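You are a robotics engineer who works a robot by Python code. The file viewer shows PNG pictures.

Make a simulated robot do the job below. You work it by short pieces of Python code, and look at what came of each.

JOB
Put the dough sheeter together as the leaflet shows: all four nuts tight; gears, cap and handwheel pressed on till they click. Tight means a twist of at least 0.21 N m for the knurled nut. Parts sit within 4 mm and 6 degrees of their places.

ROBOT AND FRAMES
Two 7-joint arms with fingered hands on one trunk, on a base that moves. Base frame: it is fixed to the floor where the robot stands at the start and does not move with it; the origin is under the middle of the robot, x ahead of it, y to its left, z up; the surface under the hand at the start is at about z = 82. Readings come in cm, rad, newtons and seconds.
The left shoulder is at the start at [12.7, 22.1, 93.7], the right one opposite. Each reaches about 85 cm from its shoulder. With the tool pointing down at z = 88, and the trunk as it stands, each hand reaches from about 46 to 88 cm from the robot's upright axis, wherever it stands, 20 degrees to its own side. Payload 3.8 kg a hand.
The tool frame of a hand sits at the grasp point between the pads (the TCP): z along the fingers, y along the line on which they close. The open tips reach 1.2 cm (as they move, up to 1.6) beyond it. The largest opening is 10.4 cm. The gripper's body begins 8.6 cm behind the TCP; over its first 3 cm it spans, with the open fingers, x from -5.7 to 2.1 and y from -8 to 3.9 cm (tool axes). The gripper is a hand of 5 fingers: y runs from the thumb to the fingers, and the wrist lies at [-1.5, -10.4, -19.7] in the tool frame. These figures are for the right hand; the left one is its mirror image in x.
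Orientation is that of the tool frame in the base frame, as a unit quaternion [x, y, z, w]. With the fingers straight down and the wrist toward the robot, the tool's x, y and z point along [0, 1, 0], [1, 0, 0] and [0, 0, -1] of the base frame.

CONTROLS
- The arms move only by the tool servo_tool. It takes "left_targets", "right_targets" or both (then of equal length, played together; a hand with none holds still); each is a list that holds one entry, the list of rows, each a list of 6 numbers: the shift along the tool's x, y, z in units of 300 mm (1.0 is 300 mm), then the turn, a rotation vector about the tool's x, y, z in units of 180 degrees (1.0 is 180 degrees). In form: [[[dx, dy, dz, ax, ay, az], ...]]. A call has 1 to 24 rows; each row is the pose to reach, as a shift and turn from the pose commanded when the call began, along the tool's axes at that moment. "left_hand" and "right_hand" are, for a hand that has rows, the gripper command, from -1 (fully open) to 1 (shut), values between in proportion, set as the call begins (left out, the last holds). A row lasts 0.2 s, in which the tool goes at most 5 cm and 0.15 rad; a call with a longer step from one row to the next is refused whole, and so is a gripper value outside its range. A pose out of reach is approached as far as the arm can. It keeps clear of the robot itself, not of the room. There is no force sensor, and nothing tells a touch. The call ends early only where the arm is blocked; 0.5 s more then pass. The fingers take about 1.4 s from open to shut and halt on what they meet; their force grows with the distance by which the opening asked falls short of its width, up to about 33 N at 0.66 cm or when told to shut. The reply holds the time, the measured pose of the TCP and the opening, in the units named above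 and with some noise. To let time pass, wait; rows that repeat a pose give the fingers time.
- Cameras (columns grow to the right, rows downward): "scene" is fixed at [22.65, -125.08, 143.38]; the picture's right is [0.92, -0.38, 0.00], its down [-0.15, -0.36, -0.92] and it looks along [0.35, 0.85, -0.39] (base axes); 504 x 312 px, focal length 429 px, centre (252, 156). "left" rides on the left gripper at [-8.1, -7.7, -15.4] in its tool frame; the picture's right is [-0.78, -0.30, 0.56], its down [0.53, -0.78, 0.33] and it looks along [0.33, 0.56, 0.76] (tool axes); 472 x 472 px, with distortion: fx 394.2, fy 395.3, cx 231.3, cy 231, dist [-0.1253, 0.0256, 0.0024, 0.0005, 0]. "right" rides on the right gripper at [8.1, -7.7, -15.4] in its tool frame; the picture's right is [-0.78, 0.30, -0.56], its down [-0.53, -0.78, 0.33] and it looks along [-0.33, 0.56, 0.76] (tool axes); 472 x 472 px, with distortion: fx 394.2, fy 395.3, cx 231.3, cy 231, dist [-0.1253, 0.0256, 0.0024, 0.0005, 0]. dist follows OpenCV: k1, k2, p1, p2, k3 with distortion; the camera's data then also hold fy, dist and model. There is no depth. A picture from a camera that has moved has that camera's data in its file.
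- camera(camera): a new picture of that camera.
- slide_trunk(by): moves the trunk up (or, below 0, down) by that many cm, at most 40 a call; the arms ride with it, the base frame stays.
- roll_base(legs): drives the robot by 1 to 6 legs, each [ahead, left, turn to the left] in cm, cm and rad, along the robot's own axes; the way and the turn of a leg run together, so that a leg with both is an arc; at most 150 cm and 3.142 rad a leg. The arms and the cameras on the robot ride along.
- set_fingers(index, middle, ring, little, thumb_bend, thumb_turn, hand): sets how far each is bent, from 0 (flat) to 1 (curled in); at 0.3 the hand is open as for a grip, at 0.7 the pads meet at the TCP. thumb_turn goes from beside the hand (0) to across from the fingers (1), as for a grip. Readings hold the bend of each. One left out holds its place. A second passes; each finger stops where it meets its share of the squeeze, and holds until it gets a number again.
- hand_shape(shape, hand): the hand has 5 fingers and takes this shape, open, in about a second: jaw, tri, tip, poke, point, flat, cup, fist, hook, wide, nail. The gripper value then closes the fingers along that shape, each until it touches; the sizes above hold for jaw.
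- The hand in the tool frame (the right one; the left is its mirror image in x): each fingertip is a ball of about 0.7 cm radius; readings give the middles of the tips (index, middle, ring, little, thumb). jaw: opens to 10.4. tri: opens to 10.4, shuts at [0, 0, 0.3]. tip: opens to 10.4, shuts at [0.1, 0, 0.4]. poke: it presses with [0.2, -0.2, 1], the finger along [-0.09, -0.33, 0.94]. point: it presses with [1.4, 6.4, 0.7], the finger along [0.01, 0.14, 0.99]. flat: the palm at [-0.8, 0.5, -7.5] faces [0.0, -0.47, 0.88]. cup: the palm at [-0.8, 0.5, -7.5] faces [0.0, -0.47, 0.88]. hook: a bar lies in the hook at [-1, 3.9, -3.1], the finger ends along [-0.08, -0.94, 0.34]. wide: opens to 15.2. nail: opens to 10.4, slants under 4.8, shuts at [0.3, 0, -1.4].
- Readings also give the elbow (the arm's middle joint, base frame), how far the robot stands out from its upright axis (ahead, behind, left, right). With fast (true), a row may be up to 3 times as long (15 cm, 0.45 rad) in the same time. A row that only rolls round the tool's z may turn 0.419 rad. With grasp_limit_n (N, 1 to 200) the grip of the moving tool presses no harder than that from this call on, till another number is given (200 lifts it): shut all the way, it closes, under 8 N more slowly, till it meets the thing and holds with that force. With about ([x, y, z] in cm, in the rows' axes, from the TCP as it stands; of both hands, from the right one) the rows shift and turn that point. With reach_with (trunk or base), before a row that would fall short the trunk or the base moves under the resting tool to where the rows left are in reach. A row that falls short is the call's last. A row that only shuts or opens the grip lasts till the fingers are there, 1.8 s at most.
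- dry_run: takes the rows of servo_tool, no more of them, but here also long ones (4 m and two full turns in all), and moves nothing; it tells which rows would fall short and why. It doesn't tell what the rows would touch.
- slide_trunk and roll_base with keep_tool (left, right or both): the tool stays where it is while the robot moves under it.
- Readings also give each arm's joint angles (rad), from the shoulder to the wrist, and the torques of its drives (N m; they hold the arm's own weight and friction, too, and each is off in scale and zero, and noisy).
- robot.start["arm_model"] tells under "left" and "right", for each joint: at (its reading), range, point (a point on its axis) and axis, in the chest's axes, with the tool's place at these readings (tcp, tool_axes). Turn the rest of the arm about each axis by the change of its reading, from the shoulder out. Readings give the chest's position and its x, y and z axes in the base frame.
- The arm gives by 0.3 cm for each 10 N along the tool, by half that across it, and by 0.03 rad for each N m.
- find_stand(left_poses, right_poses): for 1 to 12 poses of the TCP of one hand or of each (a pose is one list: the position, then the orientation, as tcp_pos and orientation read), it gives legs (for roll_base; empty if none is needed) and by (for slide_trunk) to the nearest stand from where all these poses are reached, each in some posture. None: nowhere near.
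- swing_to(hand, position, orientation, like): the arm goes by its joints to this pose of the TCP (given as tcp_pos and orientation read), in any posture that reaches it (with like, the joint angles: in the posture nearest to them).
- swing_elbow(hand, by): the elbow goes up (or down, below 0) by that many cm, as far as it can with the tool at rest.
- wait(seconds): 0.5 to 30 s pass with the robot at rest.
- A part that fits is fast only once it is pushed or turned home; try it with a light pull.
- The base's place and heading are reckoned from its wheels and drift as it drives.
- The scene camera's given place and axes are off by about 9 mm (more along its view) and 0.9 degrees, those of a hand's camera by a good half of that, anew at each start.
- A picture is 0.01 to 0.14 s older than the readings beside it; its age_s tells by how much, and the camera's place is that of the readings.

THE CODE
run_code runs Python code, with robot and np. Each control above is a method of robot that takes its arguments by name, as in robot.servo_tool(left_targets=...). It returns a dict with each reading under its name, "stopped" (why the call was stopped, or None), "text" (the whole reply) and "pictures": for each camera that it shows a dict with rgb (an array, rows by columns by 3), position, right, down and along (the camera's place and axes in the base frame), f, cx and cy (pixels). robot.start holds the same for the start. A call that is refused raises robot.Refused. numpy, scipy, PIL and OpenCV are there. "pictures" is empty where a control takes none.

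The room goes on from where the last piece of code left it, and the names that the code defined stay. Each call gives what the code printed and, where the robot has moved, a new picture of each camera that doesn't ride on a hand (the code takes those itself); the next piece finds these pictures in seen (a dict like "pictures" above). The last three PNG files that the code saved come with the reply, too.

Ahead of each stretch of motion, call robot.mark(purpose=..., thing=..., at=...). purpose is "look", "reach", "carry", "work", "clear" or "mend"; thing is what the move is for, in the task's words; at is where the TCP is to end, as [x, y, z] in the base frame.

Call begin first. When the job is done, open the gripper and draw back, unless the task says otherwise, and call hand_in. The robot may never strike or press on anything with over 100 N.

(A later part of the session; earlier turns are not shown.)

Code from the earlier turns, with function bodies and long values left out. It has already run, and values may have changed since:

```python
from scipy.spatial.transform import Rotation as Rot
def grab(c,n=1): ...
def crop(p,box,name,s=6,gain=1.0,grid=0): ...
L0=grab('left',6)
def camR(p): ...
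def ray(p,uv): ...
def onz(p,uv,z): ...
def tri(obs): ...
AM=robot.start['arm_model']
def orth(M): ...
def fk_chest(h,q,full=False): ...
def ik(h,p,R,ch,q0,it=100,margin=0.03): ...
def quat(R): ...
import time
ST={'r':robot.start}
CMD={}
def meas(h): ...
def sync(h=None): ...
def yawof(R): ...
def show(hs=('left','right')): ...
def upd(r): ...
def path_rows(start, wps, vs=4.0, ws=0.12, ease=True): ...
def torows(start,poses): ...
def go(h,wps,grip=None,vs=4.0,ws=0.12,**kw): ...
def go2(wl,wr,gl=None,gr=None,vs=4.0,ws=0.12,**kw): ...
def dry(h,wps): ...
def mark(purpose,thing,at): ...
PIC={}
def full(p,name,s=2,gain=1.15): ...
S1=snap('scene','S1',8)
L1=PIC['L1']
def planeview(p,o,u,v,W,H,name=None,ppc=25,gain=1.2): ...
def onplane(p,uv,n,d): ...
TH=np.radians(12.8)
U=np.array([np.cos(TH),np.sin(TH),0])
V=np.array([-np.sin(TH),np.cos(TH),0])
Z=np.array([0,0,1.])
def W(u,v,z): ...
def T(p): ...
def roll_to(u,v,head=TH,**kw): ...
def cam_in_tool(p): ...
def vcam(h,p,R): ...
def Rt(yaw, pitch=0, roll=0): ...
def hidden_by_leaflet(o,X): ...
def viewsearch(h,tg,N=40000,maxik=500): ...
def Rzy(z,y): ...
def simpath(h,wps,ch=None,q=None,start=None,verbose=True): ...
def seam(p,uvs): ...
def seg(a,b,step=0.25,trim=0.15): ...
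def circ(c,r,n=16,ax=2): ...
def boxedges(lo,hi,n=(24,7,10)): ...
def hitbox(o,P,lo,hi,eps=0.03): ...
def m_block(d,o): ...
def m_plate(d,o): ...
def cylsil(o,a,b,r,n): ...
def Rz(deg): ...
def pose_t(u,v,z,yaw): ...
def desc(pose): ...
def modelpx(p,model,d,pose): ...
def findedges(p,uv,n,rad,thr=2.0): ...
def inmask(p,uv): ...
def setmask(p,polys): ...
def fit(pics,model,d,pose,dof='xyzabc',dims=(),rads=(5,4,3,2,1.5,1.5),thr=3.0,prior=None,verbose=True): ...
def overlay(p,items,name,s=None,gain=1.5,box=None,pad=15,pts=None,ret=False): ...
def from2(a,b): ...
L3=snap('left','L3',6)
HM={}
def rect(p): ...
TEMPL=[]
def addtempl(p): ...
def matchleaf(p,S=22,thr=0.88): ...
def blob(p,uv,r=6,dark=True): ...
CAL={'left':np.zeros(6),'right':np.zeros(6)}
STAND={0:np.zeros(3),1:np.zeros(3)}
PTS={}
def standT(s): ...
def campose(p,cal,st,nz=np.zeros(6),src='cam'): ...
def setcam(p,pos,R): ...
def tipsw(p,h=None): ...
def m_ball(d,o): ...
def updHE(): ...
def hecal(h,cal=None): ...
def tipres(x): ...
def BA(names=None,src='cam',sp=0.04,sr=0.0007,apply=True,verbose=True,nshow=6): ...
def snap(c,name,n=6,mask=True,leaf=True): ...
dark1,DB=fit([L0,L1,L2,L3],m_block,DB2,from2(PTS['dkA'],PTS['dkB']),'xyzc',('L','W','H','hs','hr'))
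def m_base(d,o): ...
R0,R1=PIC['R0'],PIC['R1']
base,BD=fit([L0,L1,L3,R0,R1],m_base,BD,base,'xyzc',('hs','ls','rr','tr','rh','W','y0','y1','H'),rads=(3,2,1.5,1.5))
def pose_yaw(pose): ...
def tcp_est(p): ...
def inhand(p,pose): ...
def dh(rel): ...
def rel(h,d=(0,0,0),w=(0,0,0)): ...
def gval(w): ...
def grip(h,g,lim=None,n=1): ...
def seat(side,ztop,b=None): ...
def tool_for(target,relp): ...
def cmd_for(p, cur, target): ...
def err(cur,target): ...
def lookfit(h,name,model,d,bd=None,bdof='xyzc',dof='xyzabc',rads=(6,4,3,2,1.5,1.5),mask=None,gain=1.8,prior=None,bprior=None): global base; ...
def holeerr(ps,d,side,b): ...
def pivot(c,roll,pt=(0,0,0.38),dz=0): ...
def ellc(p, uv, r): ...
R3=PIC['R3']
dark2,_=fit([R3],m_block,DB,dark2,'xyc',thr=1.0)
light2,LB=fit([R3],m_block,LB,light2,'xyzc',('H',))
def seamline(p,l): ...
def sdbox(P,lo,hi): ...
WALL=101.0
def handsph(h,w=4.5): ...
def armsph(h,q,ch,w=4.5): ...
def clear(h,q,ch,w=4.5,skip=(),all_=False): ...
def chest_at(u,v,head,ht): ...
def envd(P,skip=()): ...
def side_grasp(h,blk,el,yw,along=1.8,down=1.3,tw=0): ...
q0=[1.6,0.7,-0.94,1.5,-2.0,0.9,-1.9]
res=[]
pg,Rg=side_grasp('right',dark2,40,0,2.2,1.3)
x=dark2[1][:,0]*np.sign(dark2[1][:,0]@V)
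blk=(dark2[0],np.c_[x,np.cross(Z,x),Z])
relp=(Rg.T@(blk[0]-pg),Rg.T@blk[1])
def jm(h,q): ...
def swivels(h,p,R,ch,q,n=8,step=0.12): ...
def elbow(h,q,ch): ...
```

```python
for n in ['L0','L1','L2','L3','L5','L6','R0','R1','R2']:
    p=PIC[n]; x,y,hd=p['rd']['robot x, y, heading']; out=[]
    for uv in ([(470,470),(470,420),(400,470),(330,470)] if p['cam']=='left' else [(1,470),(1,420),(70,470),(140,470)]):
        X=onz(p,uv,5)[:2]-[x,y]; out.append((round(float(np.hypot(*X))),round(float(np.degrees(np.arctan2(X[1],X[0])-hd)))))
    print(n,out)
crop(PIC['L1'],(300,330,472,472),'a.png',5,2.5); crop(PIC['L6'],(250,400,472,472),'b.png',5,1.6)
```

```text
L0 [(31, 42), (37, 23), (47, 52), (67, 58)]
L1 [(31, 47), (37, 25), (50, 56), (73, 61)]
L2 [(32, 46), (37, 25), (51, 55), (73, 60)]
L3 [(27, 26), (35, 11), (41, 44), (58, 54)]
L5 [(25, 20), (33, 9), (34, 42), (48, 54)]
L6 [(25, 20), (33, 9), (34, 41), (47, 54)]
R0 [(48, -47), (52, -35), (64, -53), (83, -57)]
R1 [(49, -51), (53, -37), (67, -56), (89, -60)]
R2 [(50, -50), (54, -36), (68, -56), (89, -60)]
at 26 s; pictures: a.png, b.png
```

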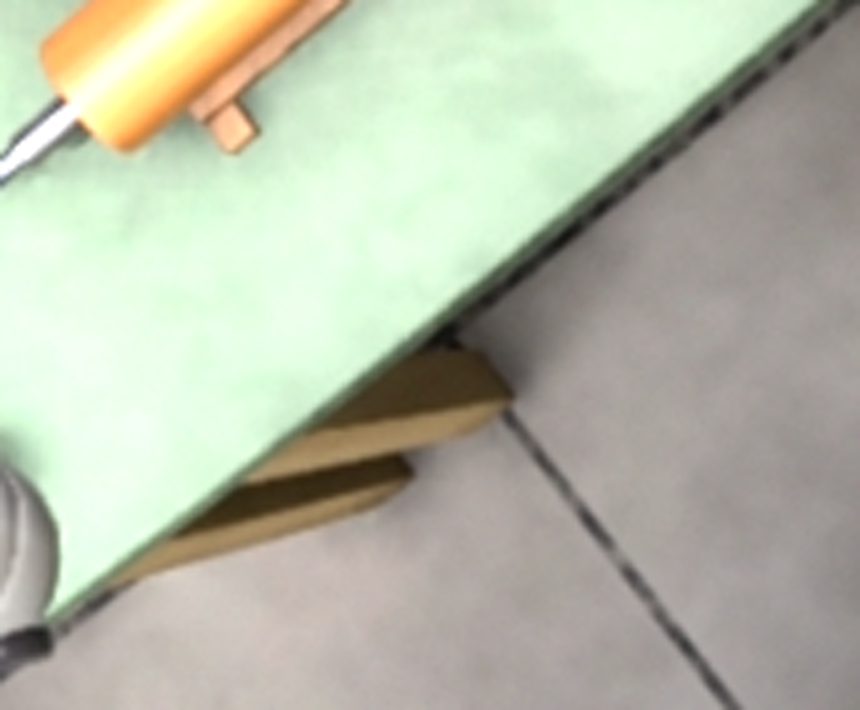

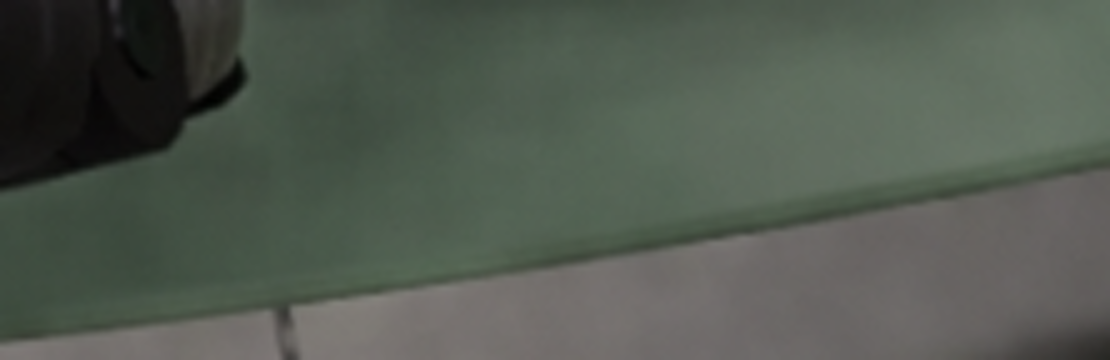

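```python
from scipy.optimize import minimize
STR=(19,-33.5,22,5); chR=chest_at(*STR)
xw=dark2[1][:,0]*np.sign(dark2[1][:,0]@V); blk2=(dark2[0],np.c_[xw,np.cross(Z,xw),Z])
pg,Rg=side_grasp('right',dark2,40,2,2.3,1.2,2); rel2=(Rg.T@(blk2[0]-pg),Rg.T@blk2[1])
qg,e=ik('right',pg,Rg,chR,q0,it=100); print(e,elbow('right',qg,chR).round(0),clear('right',qg,chR,4.0,all_=True)[:5])
BP=np.array([(x,y,z) for x in np.linspace(-4.2,4.2,9) for y in (-1.1,1.1) for z in (0,-4.8)])
def allclear(p,R,q,w,holding,ch=None,rl=None,blk=None,skip=()):
    ch=ch or chR; rl=rl or rel2; blk=blk or blk2
    q,e=ik('right',p,R,ch,q,it=20,margin=0.0); P,r,nm=armsph('right',q,ch,w)
    if holding:
        B=p+(rl[0]+BP@rl[1].T)@R.T; P=np.vstack([P,B]); r=np.r_[r,np.zeros(len(B))]; nm=nm+['blk']*len(B)
    d=envd(P,skip)
    if not holding: d['blk']=sdbox((P-blk[0])@blk[1],(-4.2,-1.1,-4.8),(4.2,1.1,0))
    return sorted([(round(float((v-r).min()),2),k,nm[int((v-r).argmin())]) for k,v in d.items()]),q,e
def chan(v,x):
    du,dz,de,dy,dt=x
    R=Rot.from_rotvec(V*np.radians(dt)).as_matrix()@Rz(dy)@Rot.from_rotvec(-U*np.radians(de)).as_matrix()@Rg
    return pg+W(du,v,dz),R
def optpath(vs,w,holding,x=np.zeros(5),cap=2.0):
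    out=[]; q=qg
    for v in vs:
        xp=x.copy()
        def cost(x):
            c,_,e=allclear(*chan(v,x),q,w,holding)
            return sum(np.exp(-2.0*min(a[0],cap+1)) for a in c)+50*e+0.002*np.sum(((x-xp)/[0.5,1.5,5,4,4])**2)+0.001*np.sum((x[2:]/5)**2)
        s=minimize(cost,x,method='Nelder-Mead',options=dict(maxfev=260,initial_simplex=np.vstack([x,x+np.diag([-0.5,1.5,-5,3,4])])))
        x=s.x; c,q,e=allclear(*chan(v,x),q,w,holding); print(v,x.round(1),c[:4],elbow('right',q,chR).round(0)); out.append((v,x))
    return out
t0=time.time(); pin=optpath([0,-2,-4,-7,-10,-14,-18,-23],4.2,False); print(time.time()-t0)
pout=optpath([-2,-4,-6,-9,-12,-16,-20,-25],2.2,True,np.array([0,1.5,0,0,0.]))
```

```text
3.424647952127654e-06 [ 60. -66.  92.] [(0.6, 'table', 'hand'), (0.6, 'wall', 'hand'), (0.9, 'light2', 'hand'), (1.0, 'leaflet', 'fore'), (2.4, 'wedge', 'j7')]
0 [ -1.3   7.8 -19.6   6.8   6.2] [(1.48, 'wall', 'hand'), (1.96, 'leaflet', 'cam'), (2.24, 'blk', 'hand'), (3.32, 'table', 'elbow')] [ 60. -66.  92.]
-2 [ -2.1   8.1 -19.5   6.8  12. ] [(2.06, 'wall', 'hand'), (2.33, 'leaflet', 'cam'), (2.99, 'blk', 'hand'), (3.66, 'wedge', 'hand')] [ 60. -67.  92.]
-4 [ -2.5   7.5 -16.3   6.9  14.3] [(2.32, 'wall', 'hand'), (2.54, 'leaflet', 'cam'), (3.0, 'blk', 'hand'), (3.04, 'light2', 'hand')] [ 59. -68.  93.]
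-7 [ -2.8   8.  -12.5   6.9  15.2] [(2.47, 'wall', 'hand'), (2.64, 'leaflet', 'cam'), (3.0, 'light2', 'hand'), (3.03, 'wedge', 'hand')] [ 59. -69.  94.]
-10 [ -3.    8.8 -10.    5.6  13.1] [(2.87, 'wall', 'hand'), (2.93, 'leaflet', 'cam'), (3.07, 'wedge', 'hand'), (3.94, 'light2', 'hand')] [ 58. -70.  95.]
-14 [-3.   8.6 -4.8  4.9 10. ] [(3.05, 'wall', 'hand'), (4.23, 'light2', 'hand'), (4.46, 'leaflet', 'cam'), (5.22, 'wedge', 'hand')] [ 57. -71.  96.]
-18 [-3.   8.5 -1.2  3.7  7.5] [(3.26, 'wall', 'hand'), (4.52, 'light2', 'hand'), (5.77, 'tray', 'hand'), (6.85, 'leaflet', 'cam')] [ 55. -73.  97.]
-23 [-2.9  8.5 -1.8  4.4  6.3] [(3.12, 'wall', 'hand'), (5.86, 'tray', 'hand'), (7.16, 'light2', 'hand'), (8.76, 'table', 'hand')] [ 55. -73.  97.]
11.284958839416504
-2 [ -1.    4.3 -12.9   3.    3.8] [(1.76, 'wall', 'hand'), (2.02, 'leaflet', 'wrist'), (2.53, 'light2', 'hand'), (3.63, 'table', 'elbow')] [ 59. -68.  92.]
-4 [ -1.2   5.5 -17.8   3.4   5.7] [(1.85, 'wall', 'hand'), (2.08, 'leaflet', 'cam'), (2.2, 'light2', 'hand'), (3.59, 'table', 'elbow')] [ 58. -69.  92.]
-6 [ -1.7   7.5 -24.6   4.    8.6] [(2.24, 'wall', 'hand'), (2.37, 'leaflet', 'cam'), (2.56, 'light2', 'hand'), (3.68, 'table', 'elbow')] [ 57. -70.  92.]
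-9 [ -2.1   7.9 -20.9   4.    6.4] [(2.69, 'wall', 'hand'), (2.95, 'leaflet', 'cam'), (3.0, 'light2', 'hand'), (4.35, 'wedge', 'hand')] [ 56. -71.  93.]
-12 [ -2.2   7.6 -14.2   2.4   4.1] [(3.0, 'wall', 'hand'), (3.04, 'light2', 'blk'), (3.68, 'leaflet', 'cam'), (4.35, 'wedge', 'blk')] [ 55. -73.  95.]
-16 [-2.2  7.4 -8.2  1.8  1.8] [(3.0, 'light2', 'blk'), (3.06, 'wall', 'hand'), (4.18, 'wedge', 'blk'), (4.73, 'tray', 'hand')] [ 54. -74.  96.]
-20 [-2.2  7.1 -4.2  0.7  0.4] [(3.14, 'wall', 'hand'), (3.16, 'light2', 'blk'), (4.2, 'tray', 'blk'), (5.64, 'wedge', 'blk')] [ 53. -75.  97.]
-25 [-2.2  7.2 -2.9  0.7  0.5] [(3.12, 'wall', 'hand'), (3.39, 'light2', 'blk'), (4.25, 'tray', 'blk'), (7.15, 'table', 'blk')] [ 52. -75.  98.]
at 26 s; pictures: none, as the robot has not moved
```

```python
pk=W(56,0,107)
mark('clear','dark bearing block',pk)
grip('left',-1)
c=CMD['left']
go('left',[(c[0]-c[1][:,2]*4,c[1],2.5),(c[0]-c[1][:,2]*12+V*1.5,c[1]),(pk,Rt(0))])
L12=snap('left','L12',mask=False); full(L12,'a.png',2,1.4)
```

```text
NOTE ["left joints allow a turn about the tool's z of: [0.698, -1.92]"]
left p [59.8  -7.63 87.72] d [-0.02  0.05  0.07] drot [ 0.1  0.1 -0. ] yaw 7.4 z [ 0.04 -0.46 -0.89] w 9.15 q [ 1.54  0.9  -1.65  2.2   0.76 -0.9   1.63] elb [31.08, 28.72, 109.26]
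t 30.7 stopped None
[[-0.04, 5.79, 0.16], [0.86, -0.34, -4.7], [2.51, -0.68, -5.56], [3.67, -0.82, -6.18], [-0.04, -5.98, 0.23]] [0.32, 0.93, 0.95, 0.96, 0.34, 0.97]
NOTE ["left joints allow a turn about the tool's z of: [3.491, -2.443]"]
left p [ 54.61  12.47 107.11] d [0.   0.06 0.11] drot [-0.2  0.1 -0.2] yaw 12.6 z [-0. -0. -1.] w 9.15 q [ 2.05  1.26 -1.43  2.25  1.39 -1.49  0.98] elb [20.84, 32.66, 117.24]
t 33.2 stopped None
L12 leaf pts 13
at 33 s; pictures: scene, a.png
```

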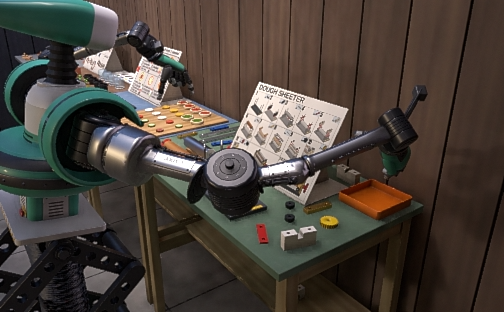

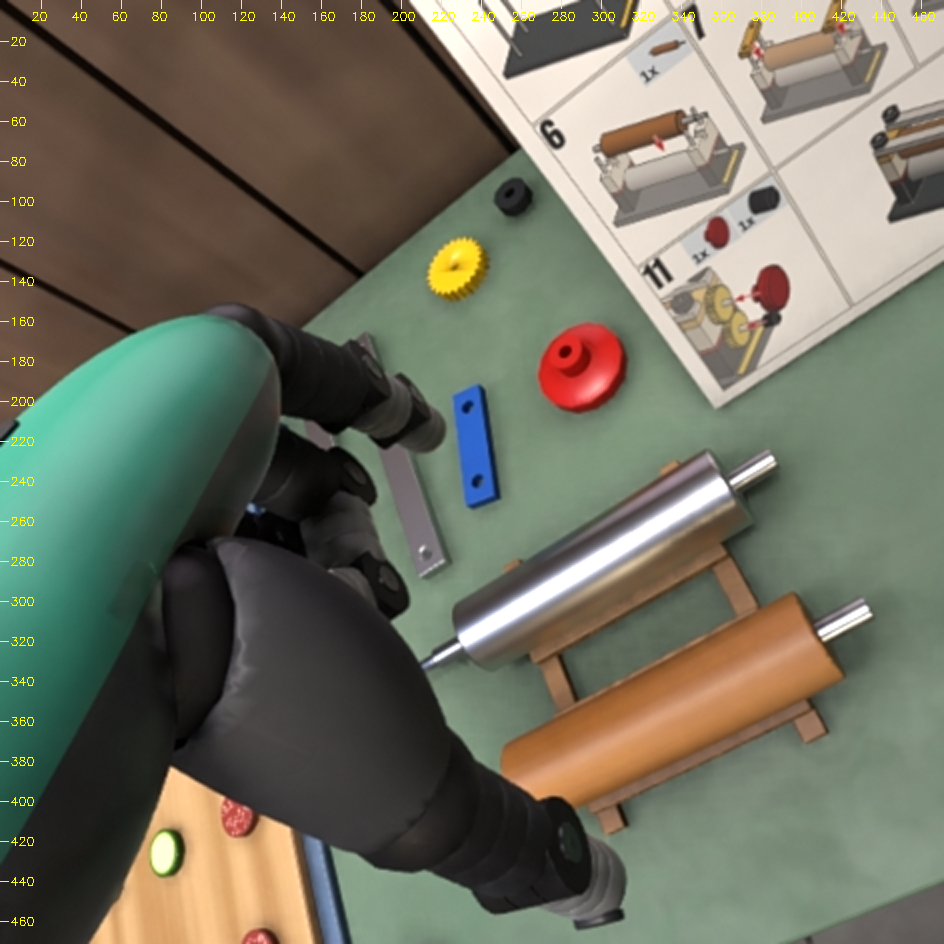

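```python
CUR=[1]
def meas(h):
    r=ST['r']; Rs,ts=standT(STAND[CUR[0]]); return Rs@np.array(r[h+'_tcp_pos'],float)+ts, Rs@Rot.from_quat(r[h+'_orientation']).as_matrix()
def chest_of(r):
    Rs,ts=standT(STAND[CUR[0]]); return Rs@np.array(r['chest position'],float)+ts, Rs@orth(np.array(r['chest axes']).T)
def robot_pose():
    x,y,h=ST['r']['robot x, y, heading']; s=STAND[CUR[0]]; Rs,ts=standT(s); return Rs@np.array([x,y,0])+ts,h+s[2]
def roll_to(u,v,hd=0,**kw):
    P,h=robot_pose(); d=(W(u,v,0)-P)[:2]; d=np.array([[np.cos(h),np.sin(h)],[-np.sin(h),np.cos(h)]])@d; w=TH+np.radians(hd)-h
    if abs(w)>1e-3:
        M=np.array([[np.sin(w),-(1-np.cos(w))],[1-np.cos(w),np.sin(w)]])/w; d=np.linalg.solve(M,d)
    r=upd(robot.roll_base(legs=[[float(d[0]),float(d[1]),float(w)]],**kw))
    n=max(STAND)+1; STAND[n]=STAND[CUR[0]].copy(); CUR[0]=n; sync(); P,h=robot_pose()
    extra=[l for l in r['text'].split('\n') if not l.startswith(('t:','left_','right_','trunk travel','robot x','stands out','chest '))]
    print('rolled',r['stopped'],extra,T(P).round(1),'head %.1f'%np.degrees(h-TH),r['stands out']); show()
def trunk(by,**kw):
    r=upd(robot.slide_trunk(by=by,**kw)); sync(); print('trunk',r['stopped'],r['trunk travel left (down, up)'],T(chest_of(r)[0]).round(1),r['chest axes'][2]); show()
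def snap(c,name,n=6,mask=True,leaf=True):
    p=grab(c,n); p['rd']={k:v for k,v in ST['r'].items() if k not in('pictures','arm_model','text')}; p['cam']=c; p['stand']=CUR[0]
    p['pos0']=np.array(p['position'],float); p['R0']=camR(p); p['cmd']=dict(CMD); PIC[name]=p
    if c!='scene':
        setcam(p,*campose(p,CAL[c],STAND[CUR[0]])); setmask(p,[HM[c]] if mask else [])
        if leaf: print(name,'leaf pts',matchleaf(p))
    return p
def reg(**kw):
    old=standT(STAND[CUR[0]]); BA(**kw); new=standT(STAND[CUR[0]])
    f=lambda c:(new[0]@old[0].T@(c[0]-old[1])+new[1],new[0]@old[0].T@c[1])
    for h in CMD: CMD[h]=f(CMD[h])
    for p in PIC.values():
        if p['stand']==CUR[0] and 'cmd' in p: p['cmd']={h:f(c) for h,c in p['cmd'].items()}
def play(plan,grip=None,quiet=False,**kw):
    n=max(len(v) for v in plan.values())
    plan={h:v+[v[-1]]*(n-len(v)) for h,v in plan.items()}
    k=int(np.ceil(n/24)); size=int(np.ceil(n/k)); i=0
    while i<n:
        args=dict(kw)
        for h,v in plan.items():
            args[h+'_targets']=[[[float(x) for x in row] for row in torows(CMD[h],v[i:i+size])]]
            if i==0 and grip and grip.get(h) is not None: args[h+'_hand']=float(grip[h])
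        r=upd(robot.servo_tool(**args))
        for h,v in plan.items(): CMD[h]=v[i:i+size][-1]
        extra=[l for l in r['text'].split('\n') if not l.startswith(('t:','left_','right_','trunk travel','robot x','stands out','chest ','left joints allow','right joints allow'))]
        if extra: print('NOTE',extra)
        if r['stopped']:
            print('STOPPED',r['stopped']); show(plan.keys())
            for h in plan: sync(h)
            return False
        i+=size
    if not quiet: show(plan.keys())
    return True
def show(hs=('left','right')):
    r=ST['r']; Rs,ts=standT(STAND[CUR[0]])
    for h in hs:
        p,R=meas(h); pc,Rc=CMD[h]
        print(h,'uvz',T(p).round(2),'d',T(p-pc).round(2),'drot',np.degrees(Rot.from_matrix(R@Rc.T).as_rotvec()).round(1),'yaw %.1f'%(yawof(R)-np.degrees(TH)),'z',T(R[:,2]).round(2),'w',r[h+'_gripper_width'],'q',np.round(r[h+'_joint angles'],2),'elb',T(Rs@r[h+'_elbow']+ts).round(0),'t',r['t'])
print(ST['r']['left_fingertips'],ST['r']['left_bend'])
mark('reach','second dark bearing block',pg)
roll_to(19,-33.5,22,keep_tool='right')
if not ST['r']['stopped']: trunk(-11,keep_tool='both')
R4=snap('right','R4'); L13=snap('left','L13',mask=False); reg(nshow=3); full(R4,'a.png',2,1.5)
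```

```text
[[-0.04, 5.79, 0.16], [0.86, -0.34, -4.7], [2.51, -0.68, -5.56], [3.67, -0.82, -6.18], [-0.04, -5.98, 0.23]] [0.31, 0.93, 0.95, 0.96, 0.34, 0.97]
rolled None [] [ 19.3 -33.    0. ] head 21.9 [51.7, 36.3, 55.8, 65.2]
left uvz [ 52.88   3.9  107.2 ] d [0. 0. 0.] drot [0. 0. 0.] yaw 21.5 z [-0. -0. -1.] w 9.15 q [ 2.05  1.26 -1.43  2.25  1.39 -1.5   0.98] elb [ 16.  18. 117.] t 37.2
right uvz [ 75.07 -65.69 104.9 ] d [0. 0. 0.] drot [0. 0. 0.] yaw -30.2 z [ 0.25  0.92 -0.3 ] w 10.36 q [ 1.13  2.25 -1.21  1.9  -0.47  0.71 -2.22] elb [ 30. -79. 123.] t 37.2
trunk None [-10.0, 35.6] [ 25.1 -30.8 101.5] [0.2657, 0.1834, 0.9464]
left uvz [ 52.87   3.83 107.24] d [0. 0. 0.] drot [0. 0. 0.] yaw 21.5 z [-0. -0. -1.] w 9.15 q [ 2.38  1.14 -1.18  2.09  1.64 -1.81  0.94] elb [ 22.  19. 108.] t 39.6
right uvz [ 74.99 -65.79 105.07] d [0. 0. 0.] drot [0. 0. 0.] yaw -30.2 z [ 0.25  0.92 -0.3 ] w 10.36 q [ 1.25  2.46 -0.96  1.83 -0.34  1.   -2.14] elb [ 30. -74. 115.] t 39.6
R4 leaf pts 5
L13 leaf pts 2
cam cost 269 n 693 tips [-0.2 -0.8 -0.5 -0.6 -0.3 -1.  -0.6 -0.9  0.3 -0.3 -0.1  0.   0.1  0.4
  0.4  0.6]
left [-0.31  0.28  0.57] [ 0.35 -0.07  0.33] sd [0.05 0.05 0.06] [0.06 0.05 0.06]
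right [ 0.11 -0.09  1.29] [-0.35  0.24 -0.07] sd [0.05 0.06 0.07] [0.06 0.07 0.07]
stands {0: [-0.035, -0.206, -0.003], 1: [0.0, 0.0, 0.0], 2: [-0.062, 0.096, 0.002]}
  L12 13 med 0.06 max 0.2 [-0.02  0.04 -0.04] [0.   0.02 0.04]
  R4 5 med 0.10 max 0.6 [-0.    0.01  0.01] [ 0.02  0.01 -0.  ]
  L13 2 med 0.01 max 0.0 [ 0.   -0.01 -0.  ] [-0. -0. -0.]
at 40 s; pictures: scene, a.png
```

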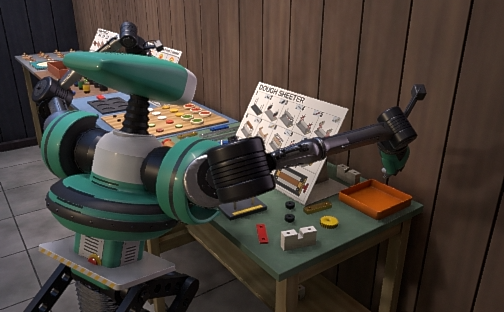

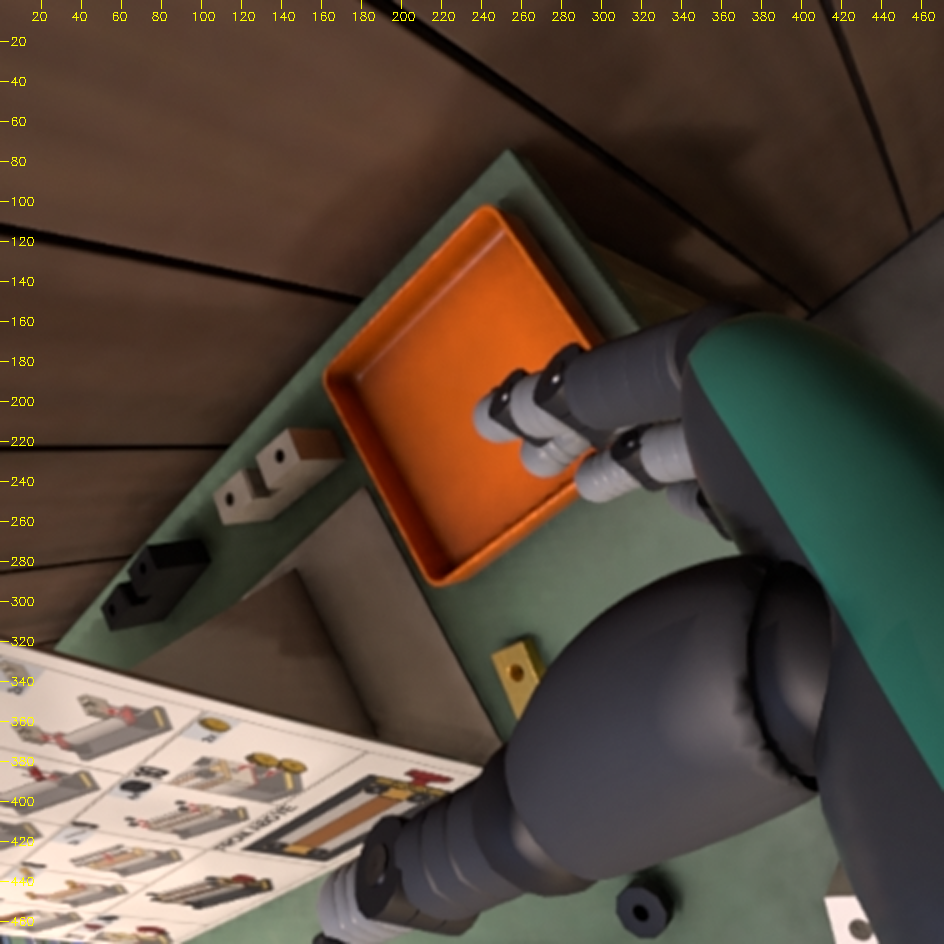

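```python
Lp=np.array([v for k,v in PTS.items() if k.startswith('leaf')]); c0=Lp.mean(0); nn=np.linalg.svd(Lp-c0)[2][2]
LO=W(85.8,-5.8,108.5); LO=LO-nn*((LO-c0)@nn); lu=np.cross(nn,Z); lu/=np.linalg.norm(lu); lu*=np.sign(lu@-V); LV=np.cross(nn,lu); LV*=-np.sign(LV[2]); print(T(LO),T(lu),T(LV))
TEMPL.clear()
for k in [k for k in PTS if k.startswith('leaf')]: del PTS[k]
for p in PIC.values():
    if p['cam']!='scene':
        p['obs']={k:v for k,v in p.get('obs',{}).items() if not k.startswith('leaf')}
        if p['mask'].sum()==0: setmask(p,[HM[p['cam']]])
for n in ['L10','L3','R0','R2','L2']: addtempl(PIC[n])
print(len(TEMPL),{n:matchleaf(p,S=14,thr=0.86) for n,p in PIC.items() if p['cam']!='scene'})
reg(nshow=4)
chR=chest_of(ST['r'])
def pathclear(h,wps,w,holding,q=None,skip=(),step=1.5,blk=None,rl=None,every=3):
    q=np.array(ST['r'][h+'_joint angles']) if q is None else q; out=[]
    for p,R in path_rows(CMD[h],wps,step,0.06):
        c,q,e=allclear(p,R,q,w,holding,chest_of(ST['r']),rl,blk,skip); out.append((T(p).round(1).tolist(),c[:3],round(e,3),elbow(h,q,chest_of(ST['r'])).round(0).tolist()))
    for i,o in enumerate(out):
        if i%every==0 or i==len(out)-1 or o[1][0][0]<0.5: print(o)
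e1=chan(-20,[-3,8.5,-2,4,7])
pathclear('right',[e1],6,False,every=4); d=dry('right',[e1])
```

```text
[ 85.79077576  -5.79991933 108.5052886 ] [-0.00874461 -0.99996177 -0.        ] [-0.49735323  0.00434933 -0.86753723]
62 {'L0': 23, 'R0': 17, 'L1': 45, 'R1': 34, 'L2': 40, 'R2': 20, 'R3': 29, 'L3': 34, 'L4': 5, 'L5': 5, 'L6': 3, 'L7': 27, 'L8': 22, 'L9': 22, 'L10': 21, 'L11': 8, 'L12': 11, 'R4': 28, 'L13': 2}
cam cost 185 n 717 tips [-0.4 -0.7 -0.6 -0.5 -0.4 -0.9 -0.7 -0.8  0.4 -0.1 -0.1  0.2  0.1  0.5
  0.4  0.7]
left [-0.3   0.26  0.58] [ 0.34 -0.04  0.33] sd [0.05 0.05 0.06] [0.06 0.05 0.05]
right [ 0.1  -0.14  1.3 ] [-0.43  0.25 -0.1 ] sd [0.05 0.06 0.07] [0.05 0.06 0.07]
stands {0: [-0.026, -0.208, -0.003], 1: [0.0, 0.0, 0.0], 2: [-0.067, 0.035, 0.003]}
  L11 10 med 0.05 max 0.6 [0.06 0.   0.05] [ 0.   -0.02 -0.01]
  L12 11 med 0.07 max 0.1 [-0.02  0.03 -0.05] [-0.    0.03  0.04]
  R4 28 med 0.03 max 0.3 [-0.   -0.01  0.02] [0.02 0.01 0.01]
  L13 2 med 0.01 max 0.0 [0.   0.01 0.  ] [ 0. -0.  0.]
([76.1, -64.8, 104.4], [(10.86, 'sheeter', 'upper'), (14.78, 'tray', 'hand'), (15.34, 'table', 'upper')], np.float64(0.0), [31.0, -75.0, 114.0])
([80.0, -61.1, 101.9], [(10.86, 'sheeter', 'upper'), (11.62, 'tray', 'hand'), (12.21, 'leaflet', 'hand')], np.float64(0.0), [36.0, -77.0, 112.0])
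([83.9, -57.4, 99.4], [(7.9, 'leaflet', 'hand'), (9.5, 'tray', 'hand'), (10.86, 'sheeter', 'upper')], np.float64(0.0), [42.0, -78.0, 109.0])
([87.9, -53.7, 96.8], [(5.7, 'leaflet', 'hand'), (7.2, 'wall', 'hand'), (7.51, 'tray', 'hand')], np.float64(0.0), [48.0, -77.0, 104.0])
([91.8, -50.0, 94.3], [(2.86, 'wall', 'hand'), (5.03, 'light2', 'hand'), (5.64, 'tray', 'hand')], np.float64(0.0), [55.0, -73.0, 96.0])
every row is in reach
right
at 42 s; pictures: scene
```

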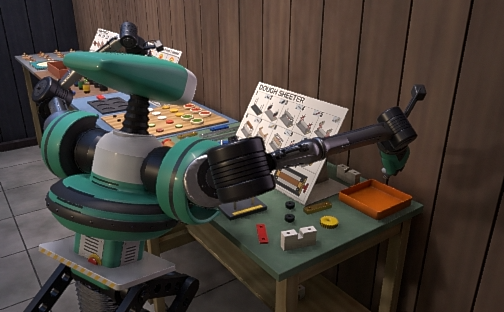

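```python
go('right',[e1],grip=gval(4.4),vs=3.2)
print(ST['r']['right_fingertips'],ST['r']['left_fingertips'],ST['r']['left_gripper_width'])
R5=snap('right','R5',mask=False); full(R5,'a.png',2,2.0)
S4=snap('scene','S4'); crop(S4,(280,70,450,230),'b.png',6,1.4,grid=10)
```

```text
right uvz [ 91.7  -50.02  94.13] d [-0.1  -0.05 -0.17] drot [-0. -0. -0.] yaw 9.8 z [-0.23  0.77 -0.59] w 4.37 q [ 1.24  1.35 -0.57  1.32 -1.1   1.18 -2.7 ] elb [ 55. -73.  97.] t 46.3
[[0.66, 2.97, 0.4], [-1.14, 2.97, 0.35], [-2.73, 3.01, -0.03], [-4.3, 3.2, -1.27], [0.05, -2.99, 0.26]] [[-0.04, 5.79, 0.16], [0.86, -0.34, -4.7], [2.51, -0.68, -5.56], [3.67, -0.82, -6.18], [-0.04, -5.98, 0.23]] 9.15
R5 leaf pts 0
at 47 s; pictures: scene, a.png, b.png
```

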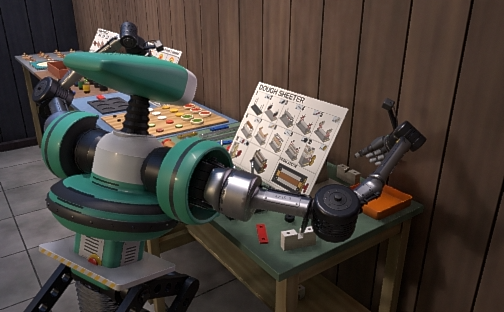

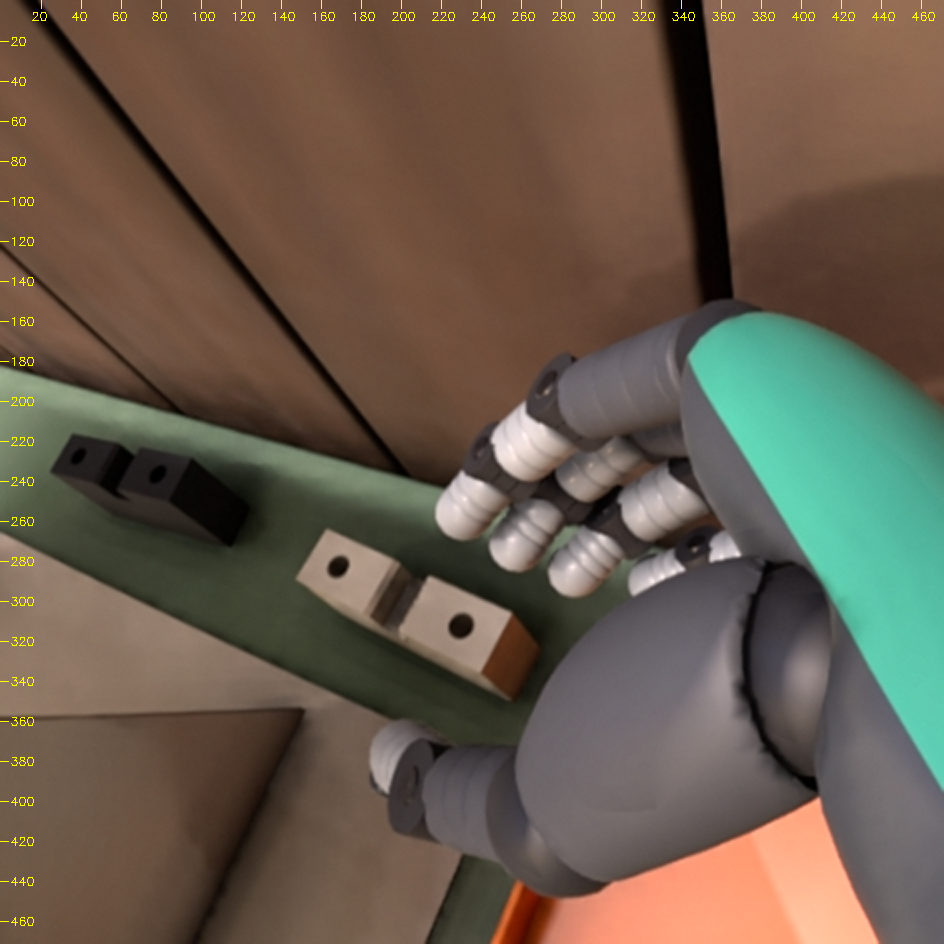

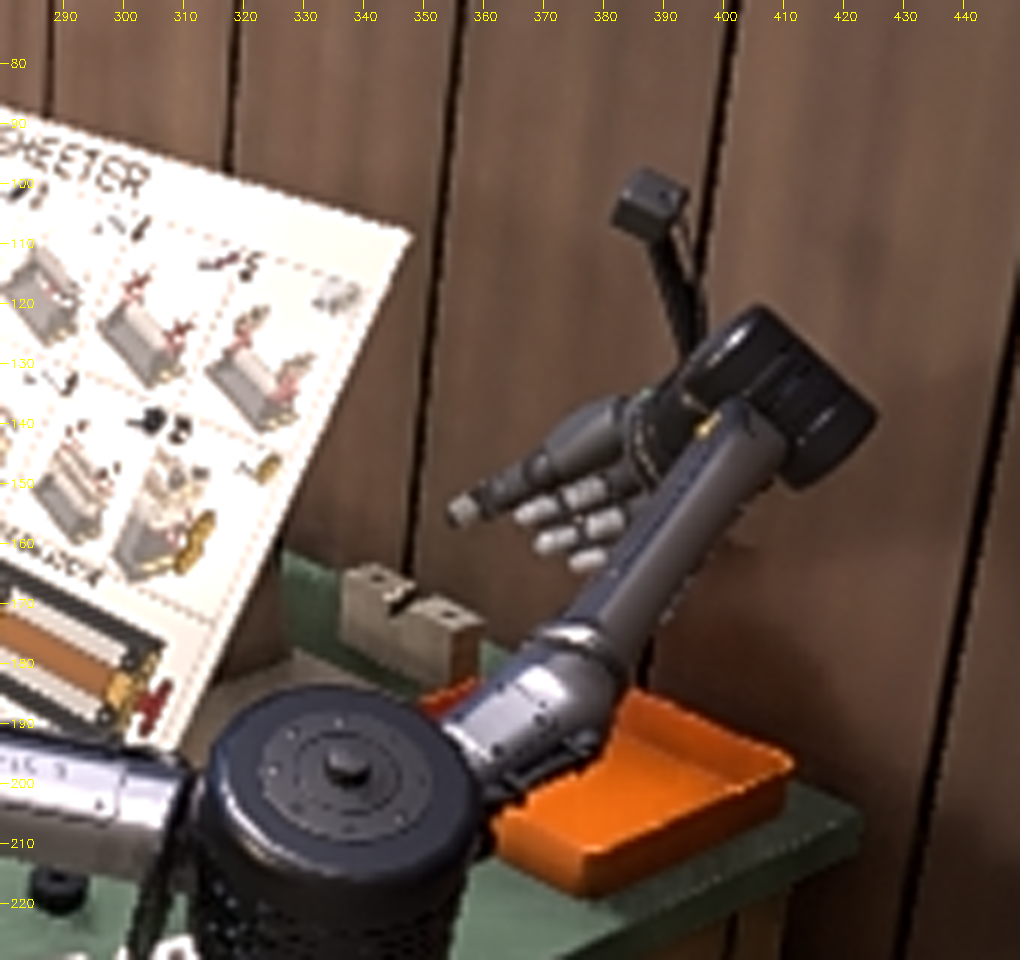

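```python
dark2,_=fit([R5],m_block,DB,dark2,'xyc',rads=(10,8,6,4,3,2),thr=1.5)
dark2,_=fit([R5,R4,R3],m_block,DB,dark2,'xyzc',rads=(4,3,2,1.5),thr=1.5)
LB=dict(DB,H=4.05)
light2,_=fit([R5],m_block,LB,light2,'xyzc',rads=(8,6,4,3,2))
light2,LB=fit([R5,R4,R3],m_block,LB,light2,'xyzc',('H',),rads=(4,3,2,1.5))
overlay(R5,[(m_block,DB,dark2),(m_block,LB,light2)],'a.png',gain=2.2)
t,Rc=tcp_est(R5)
for uv,x in [((281,176),0.8),((240,211),0.7),((350,150),1.0),((218,250),0.6)]:
    X=onplane(R5,uv,Rc[:,0],Rc[:,0]@t+x); print(uv,(Rc.T@(X-t)).round(2))
for (pa,la),(pb,lb) in [((R4,[(0,114),(178,150)]),(R5,[(340,2),(357,145)])),((R4,[(0,224),(113,223)]),(R5,[(20,2),(201,236)]))]:
    o1,s1=seamline(pa,la); o2,s2=seamline(pb,lb); u=(o2[1]-o1[1]+s1*o1[0]-s2*o2[0])/(s1-s2); print('seam u',u.round(1))
print('wedge',T(onz(R5,(151.5,354),82.4)).round(1),[T(onplane(R5,uv,V,-39.4)).round(1) for uv in [(75,356),(2,358.5)]])
```

```text
uvz [ 94.69 -27.62  87.  ] yaw 93.97 zaxis [0. 0. 1.] {} n 188 med 0.17 sd [0.007 0.011 0.002]
uvz [ 94.77 -27.24  86.7 ] yaw 94.05 zaxis [0. 0. 1.] {} n 559 med 0.14 sd [0.005 0.032 0.023 0.001]
uvz [ 93.59 -43.52  86.29] yaw 84.45 zaxis [0. 0. 1.] {} n 189 med 0.16 sd [0.005 0.028 0.042 0.001]
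uvz [ 93.62 -43.43  86.15] yaw 84.55 zaxis [0. 0. 1.] {'H': 4.132} n 553 med 0.18 sd [0.005 0.015 0.017 0.001 0.023]
(281, 176) [ 0.8   6.56 -2.2 ]
(240, 211) [0.7  5.97 1.09]
(350, 150) [ 1.    4.89 -6.94]
(218, 250) [0.6  3.83 2.2 ]
seam u 100.4
seam u 101.6
wedge [ 88.8 -39.6  82.4] [array([ 86.6, -39.4,  89.9]), array([ 85.1, -39.4,  94.8])]
at 47 s; pictures: a.png
```

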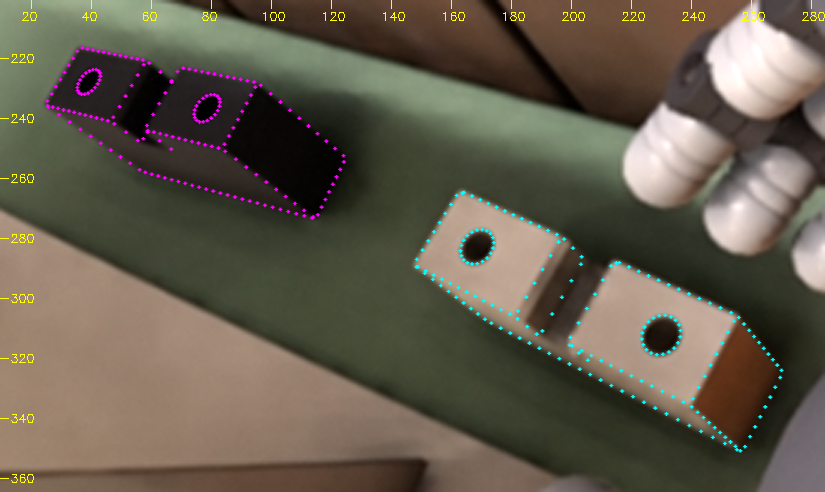

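```python
xw=dark2[1][:,0]*np.sign(dark2[1][:,0]@V); blk2=(dark2[0]+[0,0,0.1],np.c_[xw,np.cross(Z,xw),Z])
pg,Rg=side_grasp('right',blk2,40,2,2.4,1.15,2); pg=pg-0.2*U; rel2=(Rg.T@(blk2[0]-pg),Rg.T@blk2[1])
wp=[chan(-10,[-2.6,8.3,-10,4,11]),chan(-5.5,[-1.8,6,-14,4,9]),chan(-2.5,[-0.6,3.0,-9,2,4]),chan(-1,[-0.1,1.3,-4,0.5,1]),chan(0,[0,0,0,0,0])]
pathclear('right',wp,3.8,False,step=1.0,every=2); d=dry('right',wp)
```

```text
([91.8, -49.0, 94.3], [(3.29, 'wall', 'hand'), (4.8, 'light2', 'hand'), (5.71, 'tray', 'hand')], np.float64(0.0), [55.0, -73.0, 97.0])
([91.9, -47.2, 94.2], [(3.18, 'wall', 'hand'), (4.33, 'light2', 'hand'), (5.52, 'tray', 'hand')], np.float64(0.0), [55.0, -73.0, 97.0])
([92.0, -45.3, 94.1], [(3.07, 'wall', 'hand'), (4.06, 'light2', 'hand'), (5.46, 'leaflet', 'cam')], np.float64(0.0), [56.0, -72.0, 96.0])
([92.0, -43.4, 94.1], [(2.96, 'wall', 'hand'), (3.85, 'light2', 'hand'), (4.17, 'leaflet', 'cam')], np.float64(0.0), [56.0, -72.0, 96.0])
([92.1, -41.5, 94.0], [(2.86, 'wall', 'hand'), (3.0, 'leaflet', 'cam'), (3.67, 'light2', 'hand')], np.float64(0.0), [57.0, -71.0, 95.0])
([92.1, -39.6, 93.9], [(2.09, 'leaflet', 'cam'), (2.76, 'wall', 'hand'), (3.31, 'wedge', 'hand')], np.float64(0.0), [57.0, -70.0, 95.0])
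([92.4, -38.1, 93.2], [(1.38, 'leaflet', 'cam'), (2.56, 'wall', 'hand'), (2.69, 'light2', 'hand')], np.float64(0.0), [58.0, -70.0, 94.0])
([92.7, -36.6, 92.4], [(1.35, 'leaflet', 'cam'), (1.89, 'light2', 'hand'), (2.36, 'wall', 'hand')], np.float64(0.0), [58.0, -70.0, 94.0])
([92.9, -35.1, 91.6], [(1.59, 'light2', 'hand'), (1.8, 'leaflet', 'cam'), (2.15, 'wall', 'hand')], np.float64(0.0), [58.0, -69.0, 93.0])
([93.4, -33.9, 90.4], [(1.85, 'wall', 'hand'), (2.03, 'light2', 'hand'), (2.11, 'leaflet', 'cam')], np.float64(0.0), [59.0, -68.0, 93.0])
([93.9, -32.7, 89.2], [(0.89, 'blk', 'hand'), (1.4, 'wall', 'hand'), (2.24, 'leaflet', 'wrist')], np.float64(0.0), [59.0, -68.0, 92.0])
([94.1, -32.1, 88.6], [(0.22, 'blk', 'hand'), (1.16, 'wall', 'hand'), (1.97, 'leaflet', 'wrist')], np.float64(0.0), [59.0, -68.0, 92.0])
([94.3, -31.6, 88.1], [(-0.04, 'blk', 'hand'), (1.01, 'wall', 'hand'), (1.61, 'leaflet', 'wrist')], np.float64(0.0), [59.0, -67.0, 92.0])
([94.5, -31.1, 87.5], [(0.12, 'blk', 'hand'), (0.86, 'wall', 'hand'), (1.41, 'leaflet', 'wrist')], np.float64(0.0), [60.0, -67.0, 92.0])
([94.6, -30.6, 86.9], [(0.34, 'blk', 'hand'), (0.72, 'wall', 'hand'), (1.34, 'light2', 'hand')], np.float64(0.0), [60.0, -67.0, 92.0])
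([94.7, -30.1, 86.3], [(0.42, 'blk', 'hand'), (0.69, 'wall', 'hand'), (1.0, 'table', 'hand')], np.float64(0.0), [60.0, -66.0, 92.0])
([94.7, -29.6, 85.6], [(0.41, 'table', 'hand'), (0.52, 'blk', 'hand'), (0.66, 'wall', 'hand')], np.float64(0.0), [60.0, -66.0, 92.0])
every row is in reach
right
at 49 s; pictures: scene
```

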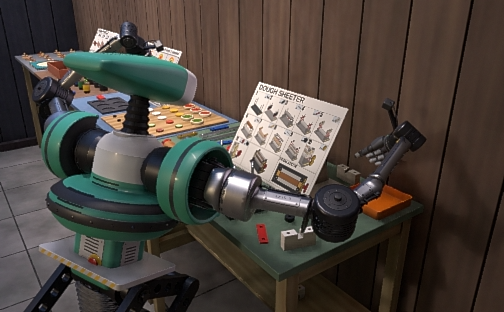

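```python
pg,Rg=side_grasp('right',blk2,41,2,2.4,1.0,2); pg=pg-0.2*U; rel2=(Rg.T@(blk2[0]-pg),Rg.T@blk2[1])
wp=[chan(-10,[-2.4,8.0,-11,4,11]),chan(-5.5,[-1.3,6,-15,4,8]),chan(-2.3,[-0.15,3.2,-10,1.5,3]),chan(-1,[0,1.3,-4,0.5,1]),chan(0,[0,0,0,0,0])]
pathclear('right',wp,3.8,False,step=1.0,every=4)
ok=go('right',wp[:3],grip=gval(3.8),vs=1.6,ws=0.06)
R6=snap('right','R6',mask=False,leaf=False); full(R6,'a.png',2,2.2)
S5=snap('scene','S5'); crop(S5,(280,70,450,230),'b.png',6,1.4,grid=10)
ps,_=fit([R6],m_block,DB,blk2,'xyzc',rads=(6,4,3,2,1.5),thr=1.5); overlay(R6,[(m_block,DB,ps)],'c.png',gain=2.5); print(dh(inhand(R6,ps)))
```

```text
([91.8, -49.0, 94.3], [(3.27, 'wall', 'hand'), (4.79, 'light2', 'hand'), (5.7, 'tray', 'hand')], np.float64(0.0), [55.0, -73.0, 97.0])
([92.0, -45.3, 94.1], [(2.98, 'wall', 'hand'), (4.0, 'light2', 'hand'), (5.46, 'leaflet', 'cam')], np.float64(0.0), [56.0, -72.0, 96.0])
([92.2, -41.5, 93.9], [(2.7, 'wall', 'hand'), (3.05, 'leaflet', 'cam'), (3.55, 'light2', 'hand')], np.float64(0.0), [57.0, -71.0, 95.0])
([92.7, -38.1, 93.1], [(1.55, 'leaflet', 'cam'), (2.29, 'wall', 'hand'), (2.67, 'light2', 'hand')], np.float64(0.0), [58.0, -70.0, 94.0])
([93.4, -35.1, 91.8], [(1.71, 'wall', 'hand'), (1.93, 'light2', 'hand'), (1.95, 'leaflet', 'cam')], np.float64(0.0), [58.0, -69.0, 93.0])
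([94.4, -32.6, 89.6], [(0.95, 'wall', 'hand'), (1.17, 'blk', 'hand'), (2.16, 'leaflet', 'wrist')], np.float64(0.0), [59.0, -68.0, 92.0])
([94.6, -31.5, 88.4], [(0.32, 'blk', 'hand'), (0.68, 'wall', 'hand'), (1.5, 'leaflet', 'wrist')], np.float64(0.0), [60.0, -67.0, 92.0])
([94.7, -31.1, 87.7], [(0.35, 'blk', 'hand'), (0.65, 'wall', 'hand'), (1.3, 'leaflet', 'wrist')], np.float64(0.0), [60.0, -67.0, 92.0])
([94.7, -30.6, 87.1], [(0.44, 'blk', 'hand'), (0.61, 'wall', 'hand'), (1.23, 'leaflet', 'wrist')], np.float64(0.0), [60.0, -67.0, 92.0])
([94.7, -30.1, 86.4], [(0.48, 'blk', 'hand'), (0.63, 'wall', 'hand'), (1.15, 'leaflet', 'wrist')], np.float64(0.0), [60.0, -66.0, 92.0])
([94.7, -29.6, 85.8], [(0.52, 'blk', 'hand'), (0.59, 'table', 'hand'), (0.63, 'leaflet', 'fore')], np.float64(0.0), [60.0, -66.0, 92.0])
right uvz [ 94.45 -31.82  89.13] d [-0.14  0.12  0.13] drot [ 0.3  0.1 -0.3] yaw 7.5 z [-0.15  0.85 -0.5 ] w 3.85 q [ 1.25  1.05 -0.71  1.46 -1.41  0.78 -2.41] elb [ 59. -67.  92.] t 54.4
uvz [ 94.75 -27.46  86.85] yaw 94.00 zaxis [0. 0. 1.] {} n 174 med 0.11 sd [0.005 0.02  0.023 0.001]
pos [0.23 1.   4.91] x [0.507 0.063 0.86 ] z [ 0.862 -0.064 -0.503]
at 55 s; pictures: scene, a.png, b.png, c.png
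```

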